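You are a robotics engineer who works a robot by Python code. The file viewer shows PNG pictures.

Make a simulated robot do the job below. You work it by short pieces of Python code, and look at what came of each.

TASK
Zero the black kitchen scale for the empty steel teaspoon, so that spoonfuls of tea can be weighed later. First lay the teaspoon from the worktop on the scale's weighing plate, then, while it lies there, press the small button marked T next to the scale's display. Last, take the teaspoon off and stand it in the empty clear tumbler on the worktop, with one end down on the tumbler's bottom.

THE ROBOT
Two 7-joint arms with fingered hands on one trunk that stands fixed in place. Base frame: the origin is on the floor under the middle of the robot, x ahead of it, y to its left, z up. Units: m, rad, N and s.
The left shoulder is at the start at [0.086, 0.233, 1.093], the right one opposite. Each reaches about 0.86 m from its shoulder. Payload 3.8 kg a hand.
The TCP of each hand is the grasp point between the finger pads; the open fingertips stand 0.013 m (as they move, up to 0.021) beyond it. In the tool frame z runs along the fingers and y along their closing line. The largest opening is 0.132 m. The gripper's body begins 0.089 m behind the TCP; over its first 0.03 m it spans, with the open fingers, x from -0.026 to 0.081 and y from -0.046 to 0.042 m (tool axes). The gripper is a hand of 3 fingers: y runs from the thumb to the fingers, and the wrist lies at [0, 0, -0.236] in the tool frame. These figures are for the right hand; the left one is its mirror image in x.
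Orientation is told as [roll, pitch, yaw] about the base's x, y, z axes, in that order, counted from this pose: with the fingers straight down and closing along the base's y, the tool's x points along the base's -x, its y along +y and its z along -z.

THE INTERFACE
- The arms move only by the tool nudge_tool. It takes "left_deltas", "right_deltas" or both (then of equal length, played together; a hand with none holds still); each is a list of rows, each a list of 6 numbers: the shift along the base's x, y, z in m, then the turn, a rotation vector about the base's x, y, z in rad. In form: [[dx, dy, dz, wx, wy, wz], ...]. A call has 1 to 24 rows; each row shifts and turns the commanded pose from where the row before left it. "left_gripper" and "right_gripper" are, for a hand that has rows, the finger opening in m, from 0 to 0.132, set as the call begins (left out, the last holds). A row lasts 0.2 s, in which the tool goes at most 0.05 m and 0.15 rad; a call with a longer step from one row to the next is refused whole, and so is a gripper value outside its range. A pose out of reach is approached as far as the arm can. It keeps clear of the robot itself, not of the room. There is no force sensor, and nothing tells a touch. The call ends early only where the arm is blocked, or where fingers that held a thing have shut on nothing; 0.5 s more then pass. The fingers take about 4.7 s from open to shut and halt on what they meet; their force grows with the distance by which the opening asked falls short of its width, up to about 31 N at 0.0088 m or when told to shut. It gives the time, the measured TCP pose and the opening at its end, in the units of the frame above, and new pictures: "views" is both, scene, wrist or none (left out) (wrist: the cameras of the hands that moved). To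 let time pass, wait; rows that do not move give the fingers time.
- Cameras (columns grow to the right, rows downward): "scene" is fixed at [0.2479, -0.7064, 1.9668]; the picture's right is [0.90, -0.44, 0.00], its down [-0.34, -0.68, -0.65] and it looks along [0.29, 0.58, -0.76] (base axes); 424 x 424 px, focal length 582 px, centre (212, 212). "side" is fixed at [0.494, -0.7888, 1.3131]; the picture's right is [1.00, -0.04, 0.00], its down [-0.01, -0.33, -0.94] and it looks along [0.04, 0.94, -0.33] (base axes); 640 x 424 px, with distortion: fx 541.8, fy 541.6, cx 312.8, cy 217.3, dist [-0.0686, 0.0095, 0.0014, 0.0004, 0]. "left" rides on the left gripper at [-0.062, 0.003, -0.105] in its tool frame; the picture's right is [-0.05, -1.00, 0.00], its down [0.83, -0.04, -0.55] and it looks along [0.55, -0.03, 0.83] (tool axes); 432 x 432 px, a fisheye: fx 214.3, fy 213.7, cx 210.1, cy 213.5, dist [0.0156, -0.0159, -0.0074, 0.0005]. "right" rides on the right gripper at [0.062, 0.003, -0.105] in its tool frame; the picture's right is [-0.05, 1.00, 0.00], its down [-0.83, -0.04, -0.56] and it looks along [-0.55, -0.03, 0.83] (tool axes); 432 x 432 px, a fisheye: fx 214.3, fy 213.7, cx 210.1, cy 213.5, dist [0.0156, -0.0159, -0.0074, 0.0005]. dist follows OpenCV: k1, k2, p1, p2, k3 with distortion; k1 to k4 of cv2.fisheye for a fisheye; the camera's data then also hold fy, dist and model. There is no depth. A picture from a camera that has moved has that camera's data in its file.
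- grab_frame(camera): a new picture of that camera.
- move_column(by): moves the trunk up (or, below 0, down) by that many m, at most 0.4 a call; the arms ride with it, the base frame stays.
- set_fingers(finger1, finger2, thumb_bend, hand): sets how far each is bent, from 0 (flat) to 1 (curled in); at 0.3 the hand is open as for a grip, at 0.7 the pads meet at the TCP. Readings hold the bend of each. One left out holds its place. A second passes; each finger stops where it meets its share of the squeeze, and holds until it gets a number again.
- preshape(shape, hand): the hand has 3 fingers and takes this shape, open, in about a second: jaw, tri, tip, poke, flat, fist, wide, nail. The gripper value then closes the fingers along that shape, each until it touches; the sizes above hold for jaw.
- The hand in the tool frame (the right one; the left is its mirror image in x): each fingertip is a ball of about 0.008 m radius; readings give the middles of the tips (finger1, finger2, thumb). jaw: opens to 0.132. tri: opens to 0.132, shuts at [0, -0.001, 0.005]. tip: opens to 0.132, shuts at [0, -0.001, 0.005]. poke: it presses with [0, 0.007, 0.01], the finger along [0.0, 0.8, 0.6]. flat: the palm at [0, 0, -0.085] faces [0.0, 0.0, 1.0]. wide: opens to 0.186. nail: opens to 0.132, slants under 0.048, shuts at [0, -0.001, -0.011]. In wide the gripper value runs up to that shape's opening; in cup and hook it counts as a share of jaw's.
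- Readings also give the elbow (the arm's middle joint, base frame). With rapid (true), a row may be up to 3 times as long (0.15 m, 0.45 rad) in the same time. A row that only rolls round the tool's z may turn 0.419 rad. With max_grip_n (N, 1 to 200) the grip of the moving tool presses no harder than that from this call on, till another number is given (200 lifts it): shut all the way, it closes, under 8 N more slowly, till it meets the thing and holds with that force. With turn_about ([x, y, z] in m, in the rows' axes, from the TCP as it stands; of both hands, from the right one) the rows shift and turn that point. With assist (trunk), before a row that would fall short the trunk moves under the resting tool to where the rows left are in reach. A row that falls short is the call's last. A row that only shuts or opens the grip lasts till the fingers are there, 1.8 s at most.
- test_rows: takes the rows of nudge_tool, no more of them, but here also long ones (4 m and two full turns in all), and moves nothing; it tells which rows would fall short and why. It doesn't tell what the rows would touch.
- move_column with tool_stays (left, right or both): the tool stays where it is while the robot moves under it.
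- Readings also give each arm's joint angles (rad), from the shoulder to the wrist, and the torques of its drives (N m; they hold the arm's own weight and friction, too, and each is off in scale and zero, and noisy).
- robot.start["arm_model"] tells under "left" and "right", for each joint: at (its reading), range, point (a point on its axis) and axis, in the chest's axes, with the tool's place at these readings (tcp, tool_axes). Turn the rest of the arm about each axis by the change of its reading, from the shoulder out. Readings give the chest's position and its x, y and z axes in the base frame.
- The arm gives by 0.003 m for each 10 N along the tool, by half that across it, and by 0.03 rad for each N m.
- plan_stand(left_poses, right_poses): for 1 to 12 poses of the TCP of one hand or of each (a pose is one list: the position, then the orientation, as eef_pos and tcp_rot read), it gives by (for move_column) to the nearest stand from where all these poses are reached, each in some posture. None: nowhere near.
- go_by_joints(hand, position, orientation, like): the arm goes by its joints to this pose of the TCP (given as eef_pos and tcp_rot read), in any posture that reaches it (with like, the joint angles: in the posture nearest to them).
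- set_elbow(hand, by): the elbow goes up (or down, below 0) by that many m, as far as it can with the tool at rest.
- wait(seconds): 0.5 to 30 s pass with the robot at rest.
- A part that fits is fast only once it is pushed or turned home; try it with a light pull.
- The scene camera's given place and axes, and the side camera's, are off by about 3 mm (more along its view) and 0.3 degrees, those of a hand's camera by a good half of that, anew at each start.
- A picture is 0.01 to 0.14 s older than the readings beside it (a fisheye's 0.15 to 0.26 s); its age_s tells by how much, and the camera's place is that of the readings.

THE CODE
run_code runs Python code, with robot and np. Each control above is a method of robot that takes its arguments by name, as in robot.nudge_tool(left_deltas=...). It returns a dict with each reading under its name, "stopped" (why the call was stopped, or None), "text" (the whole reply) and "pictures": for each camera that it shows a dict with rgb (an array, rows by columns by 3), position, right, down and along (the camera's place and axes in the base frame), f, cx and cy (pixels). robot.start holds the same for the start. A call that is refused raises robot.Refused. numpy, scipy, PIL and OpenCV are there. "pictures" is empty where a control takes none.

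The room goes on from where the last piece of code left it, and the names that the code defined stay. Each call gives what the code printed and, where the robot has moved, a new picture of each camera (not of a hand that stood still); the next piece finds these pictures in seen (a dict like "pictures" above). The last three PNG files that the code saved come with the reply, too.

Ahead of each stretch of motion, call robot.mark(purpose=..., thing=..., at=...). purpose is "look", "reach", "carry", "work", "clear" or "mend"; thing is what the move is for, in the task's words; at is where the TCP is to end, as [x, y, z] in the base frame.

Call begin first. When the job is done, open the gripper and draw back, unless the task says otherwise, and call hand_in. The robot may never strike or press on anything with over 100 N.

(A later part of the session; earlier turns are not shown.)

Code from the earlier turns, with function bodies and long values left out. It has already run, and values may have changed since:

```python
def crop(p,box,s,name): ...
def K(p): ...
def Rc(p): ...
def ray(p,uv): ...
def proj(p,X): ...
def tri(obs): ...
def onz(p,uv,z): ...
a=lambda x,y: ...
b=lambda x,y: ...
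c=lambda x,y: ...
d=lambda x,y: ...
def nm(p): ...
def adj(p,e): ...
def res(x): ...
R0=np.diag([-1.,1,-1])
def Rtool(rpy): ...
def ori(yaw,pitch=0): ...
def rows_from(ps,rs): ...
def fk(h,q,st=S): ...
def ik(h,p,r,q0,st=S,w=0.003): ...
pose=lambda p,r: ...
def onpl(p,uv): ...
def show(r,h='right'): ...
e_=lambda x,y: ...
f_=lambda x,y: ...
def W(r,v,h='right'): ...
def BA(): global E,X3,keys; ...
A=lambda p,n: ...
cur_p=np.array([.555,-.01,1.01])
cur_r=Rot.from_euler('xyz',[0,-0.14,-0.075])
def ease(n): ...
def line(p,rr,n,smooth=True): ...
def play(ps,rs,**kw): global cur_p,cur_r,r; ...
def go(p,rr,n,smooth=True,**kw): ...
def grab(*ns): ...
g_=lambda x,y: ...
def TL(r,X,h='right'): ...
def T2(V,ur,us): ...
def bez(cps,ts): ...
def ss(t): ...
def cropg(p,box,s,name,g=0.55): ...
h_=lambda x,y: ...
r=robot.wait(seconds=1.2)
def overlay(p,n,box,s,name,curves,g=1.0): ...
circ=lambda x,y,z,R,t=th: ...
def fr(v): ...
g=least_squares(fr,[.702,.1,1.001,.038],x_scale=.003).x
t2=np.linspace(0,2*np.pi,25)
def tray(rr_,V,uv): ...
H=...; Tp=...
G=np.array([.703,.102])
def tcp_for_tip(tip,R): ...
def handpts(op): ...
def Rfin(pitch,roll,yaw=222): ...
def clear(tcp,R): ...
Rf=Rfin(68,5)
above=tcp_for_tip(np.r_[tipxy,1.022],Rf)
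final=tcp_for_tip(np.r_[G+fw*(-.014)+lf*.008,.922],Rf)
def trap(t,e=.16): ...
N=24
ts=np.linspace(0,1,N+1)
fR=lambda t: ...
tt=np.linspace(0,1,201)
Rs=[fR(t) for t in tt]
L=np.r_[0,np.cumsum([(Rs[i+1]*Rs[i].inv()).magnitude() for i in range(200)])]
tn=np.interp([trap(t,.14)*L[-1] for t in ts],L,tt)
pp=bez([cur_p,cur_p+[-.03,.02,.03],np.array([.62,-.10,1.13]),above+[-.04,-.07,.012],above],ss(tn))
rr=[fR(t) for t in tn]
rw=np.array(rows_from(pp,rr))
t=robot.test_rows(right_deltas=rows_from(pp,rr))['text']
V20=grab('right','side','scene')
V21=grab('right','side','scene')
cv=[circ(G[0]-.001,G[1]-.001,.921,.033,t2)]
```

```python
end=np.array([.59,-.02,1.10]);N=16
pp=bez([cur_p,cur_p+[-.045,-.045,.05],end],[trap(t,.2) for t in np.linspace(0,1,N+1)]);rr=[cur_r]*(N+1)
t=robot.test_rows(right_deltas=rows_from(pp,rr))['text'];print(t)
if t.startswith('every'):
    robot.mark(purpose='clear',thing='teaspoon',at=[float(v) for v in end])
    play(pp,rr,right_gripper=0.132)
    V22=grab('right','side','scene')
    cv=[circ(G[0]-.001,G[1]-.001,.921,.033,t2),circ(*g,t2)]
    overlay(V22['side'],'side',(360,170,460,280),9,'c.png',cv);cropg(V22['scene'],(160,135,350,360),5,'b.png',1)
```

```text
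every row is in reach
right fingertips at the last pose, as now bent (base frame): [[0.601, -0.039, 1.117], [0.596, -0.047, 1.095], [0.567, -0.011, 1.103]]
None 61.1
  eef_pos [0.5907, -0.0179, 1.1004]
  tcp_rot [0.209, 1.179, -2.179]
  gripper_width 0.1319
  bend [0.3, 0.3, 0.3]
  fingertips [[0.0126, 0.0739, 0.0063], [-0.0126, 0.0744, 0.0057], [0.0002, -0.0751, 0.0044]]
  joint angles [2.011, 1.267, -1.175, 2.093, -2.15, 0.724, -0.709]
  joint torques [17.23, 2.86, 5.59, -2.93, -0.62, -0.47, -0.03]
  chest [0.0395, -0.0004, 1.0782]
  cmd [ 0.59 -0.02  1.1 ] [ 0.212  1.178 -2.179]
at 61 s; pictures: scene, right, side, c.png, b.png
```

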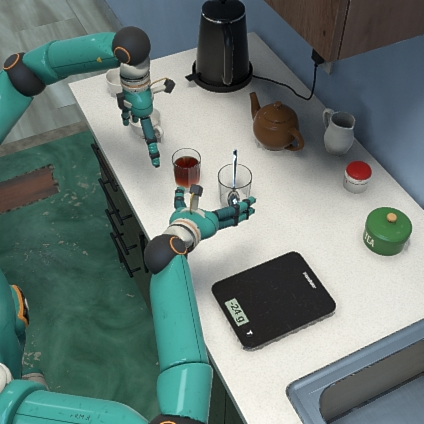

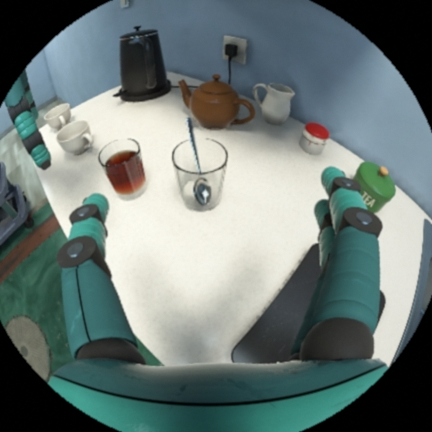

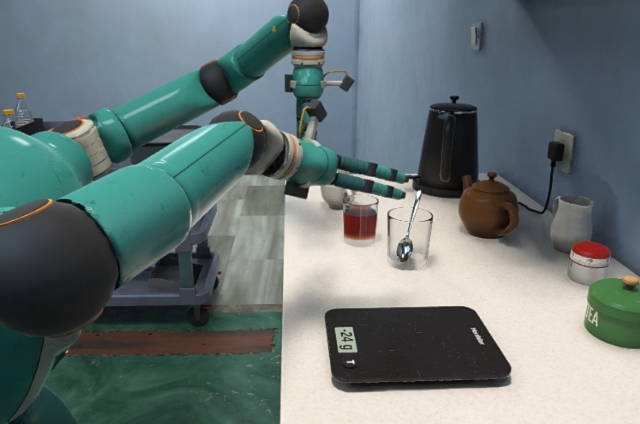

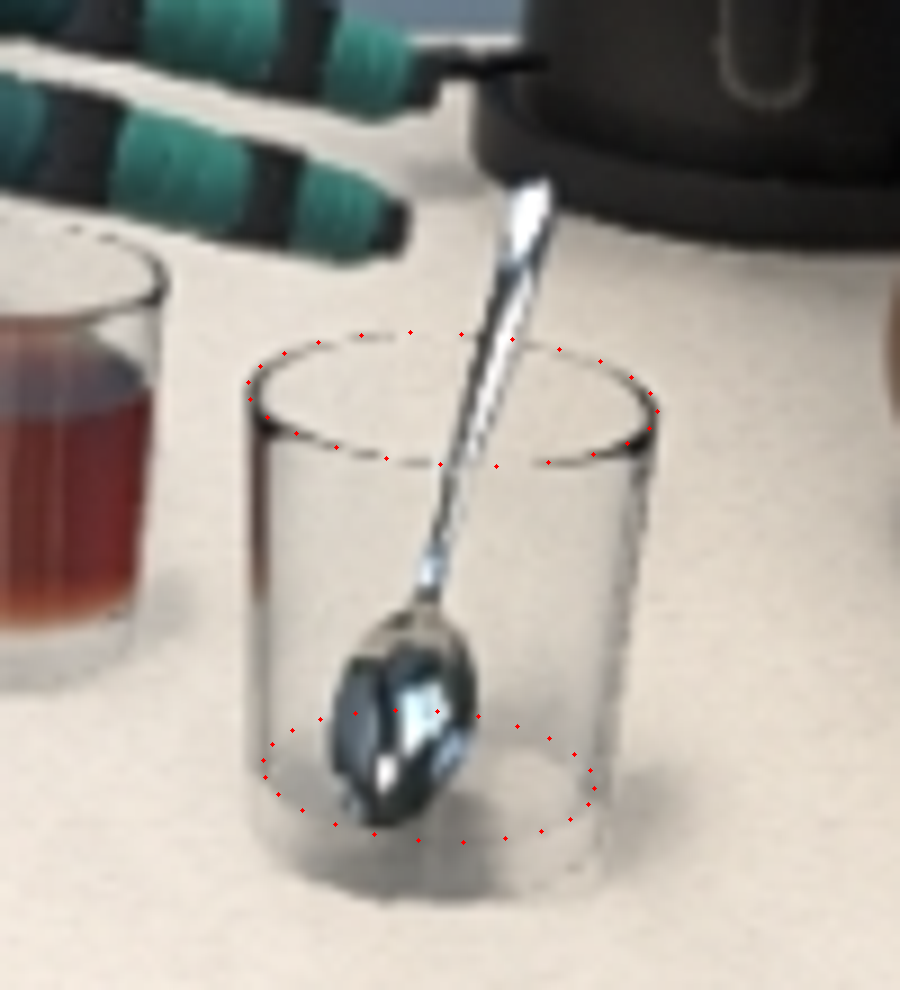

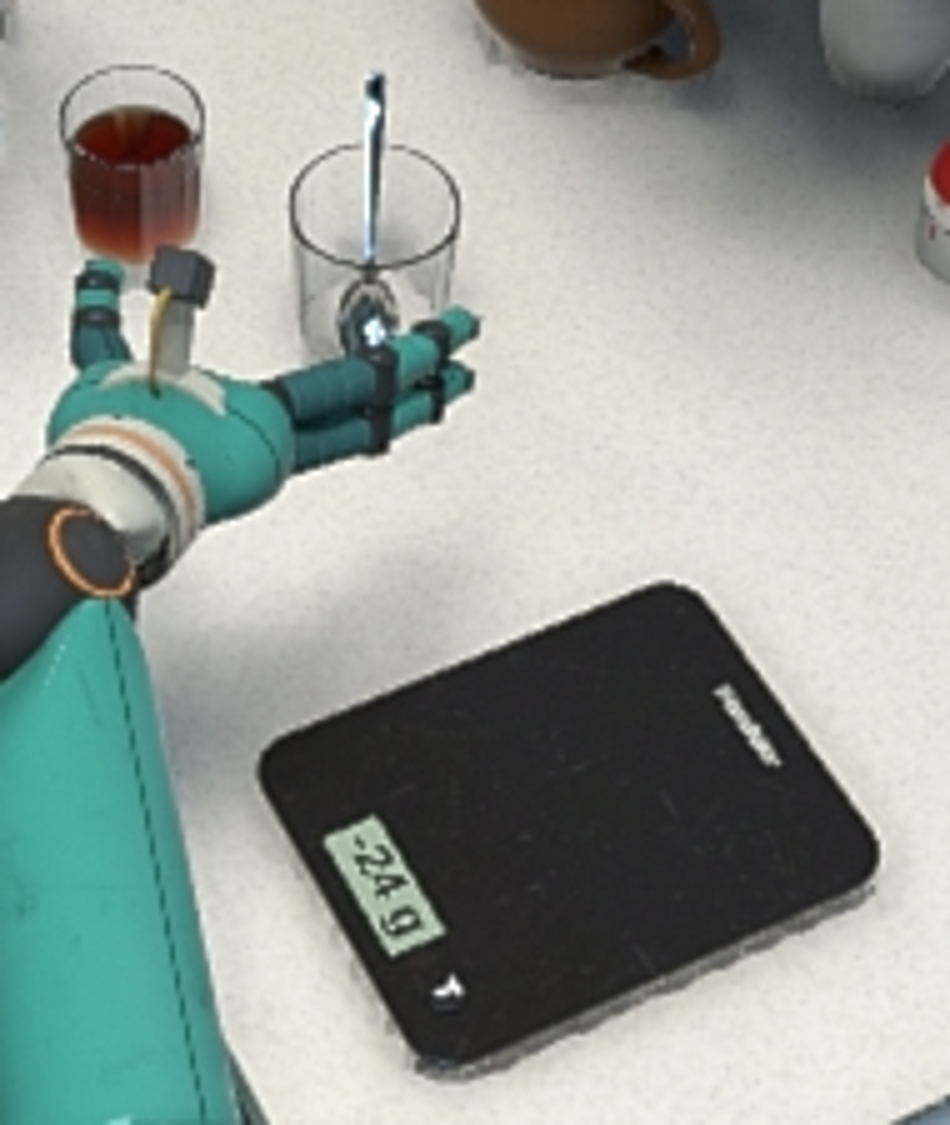

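Request:
hand_in()

```text
Handed in.
```

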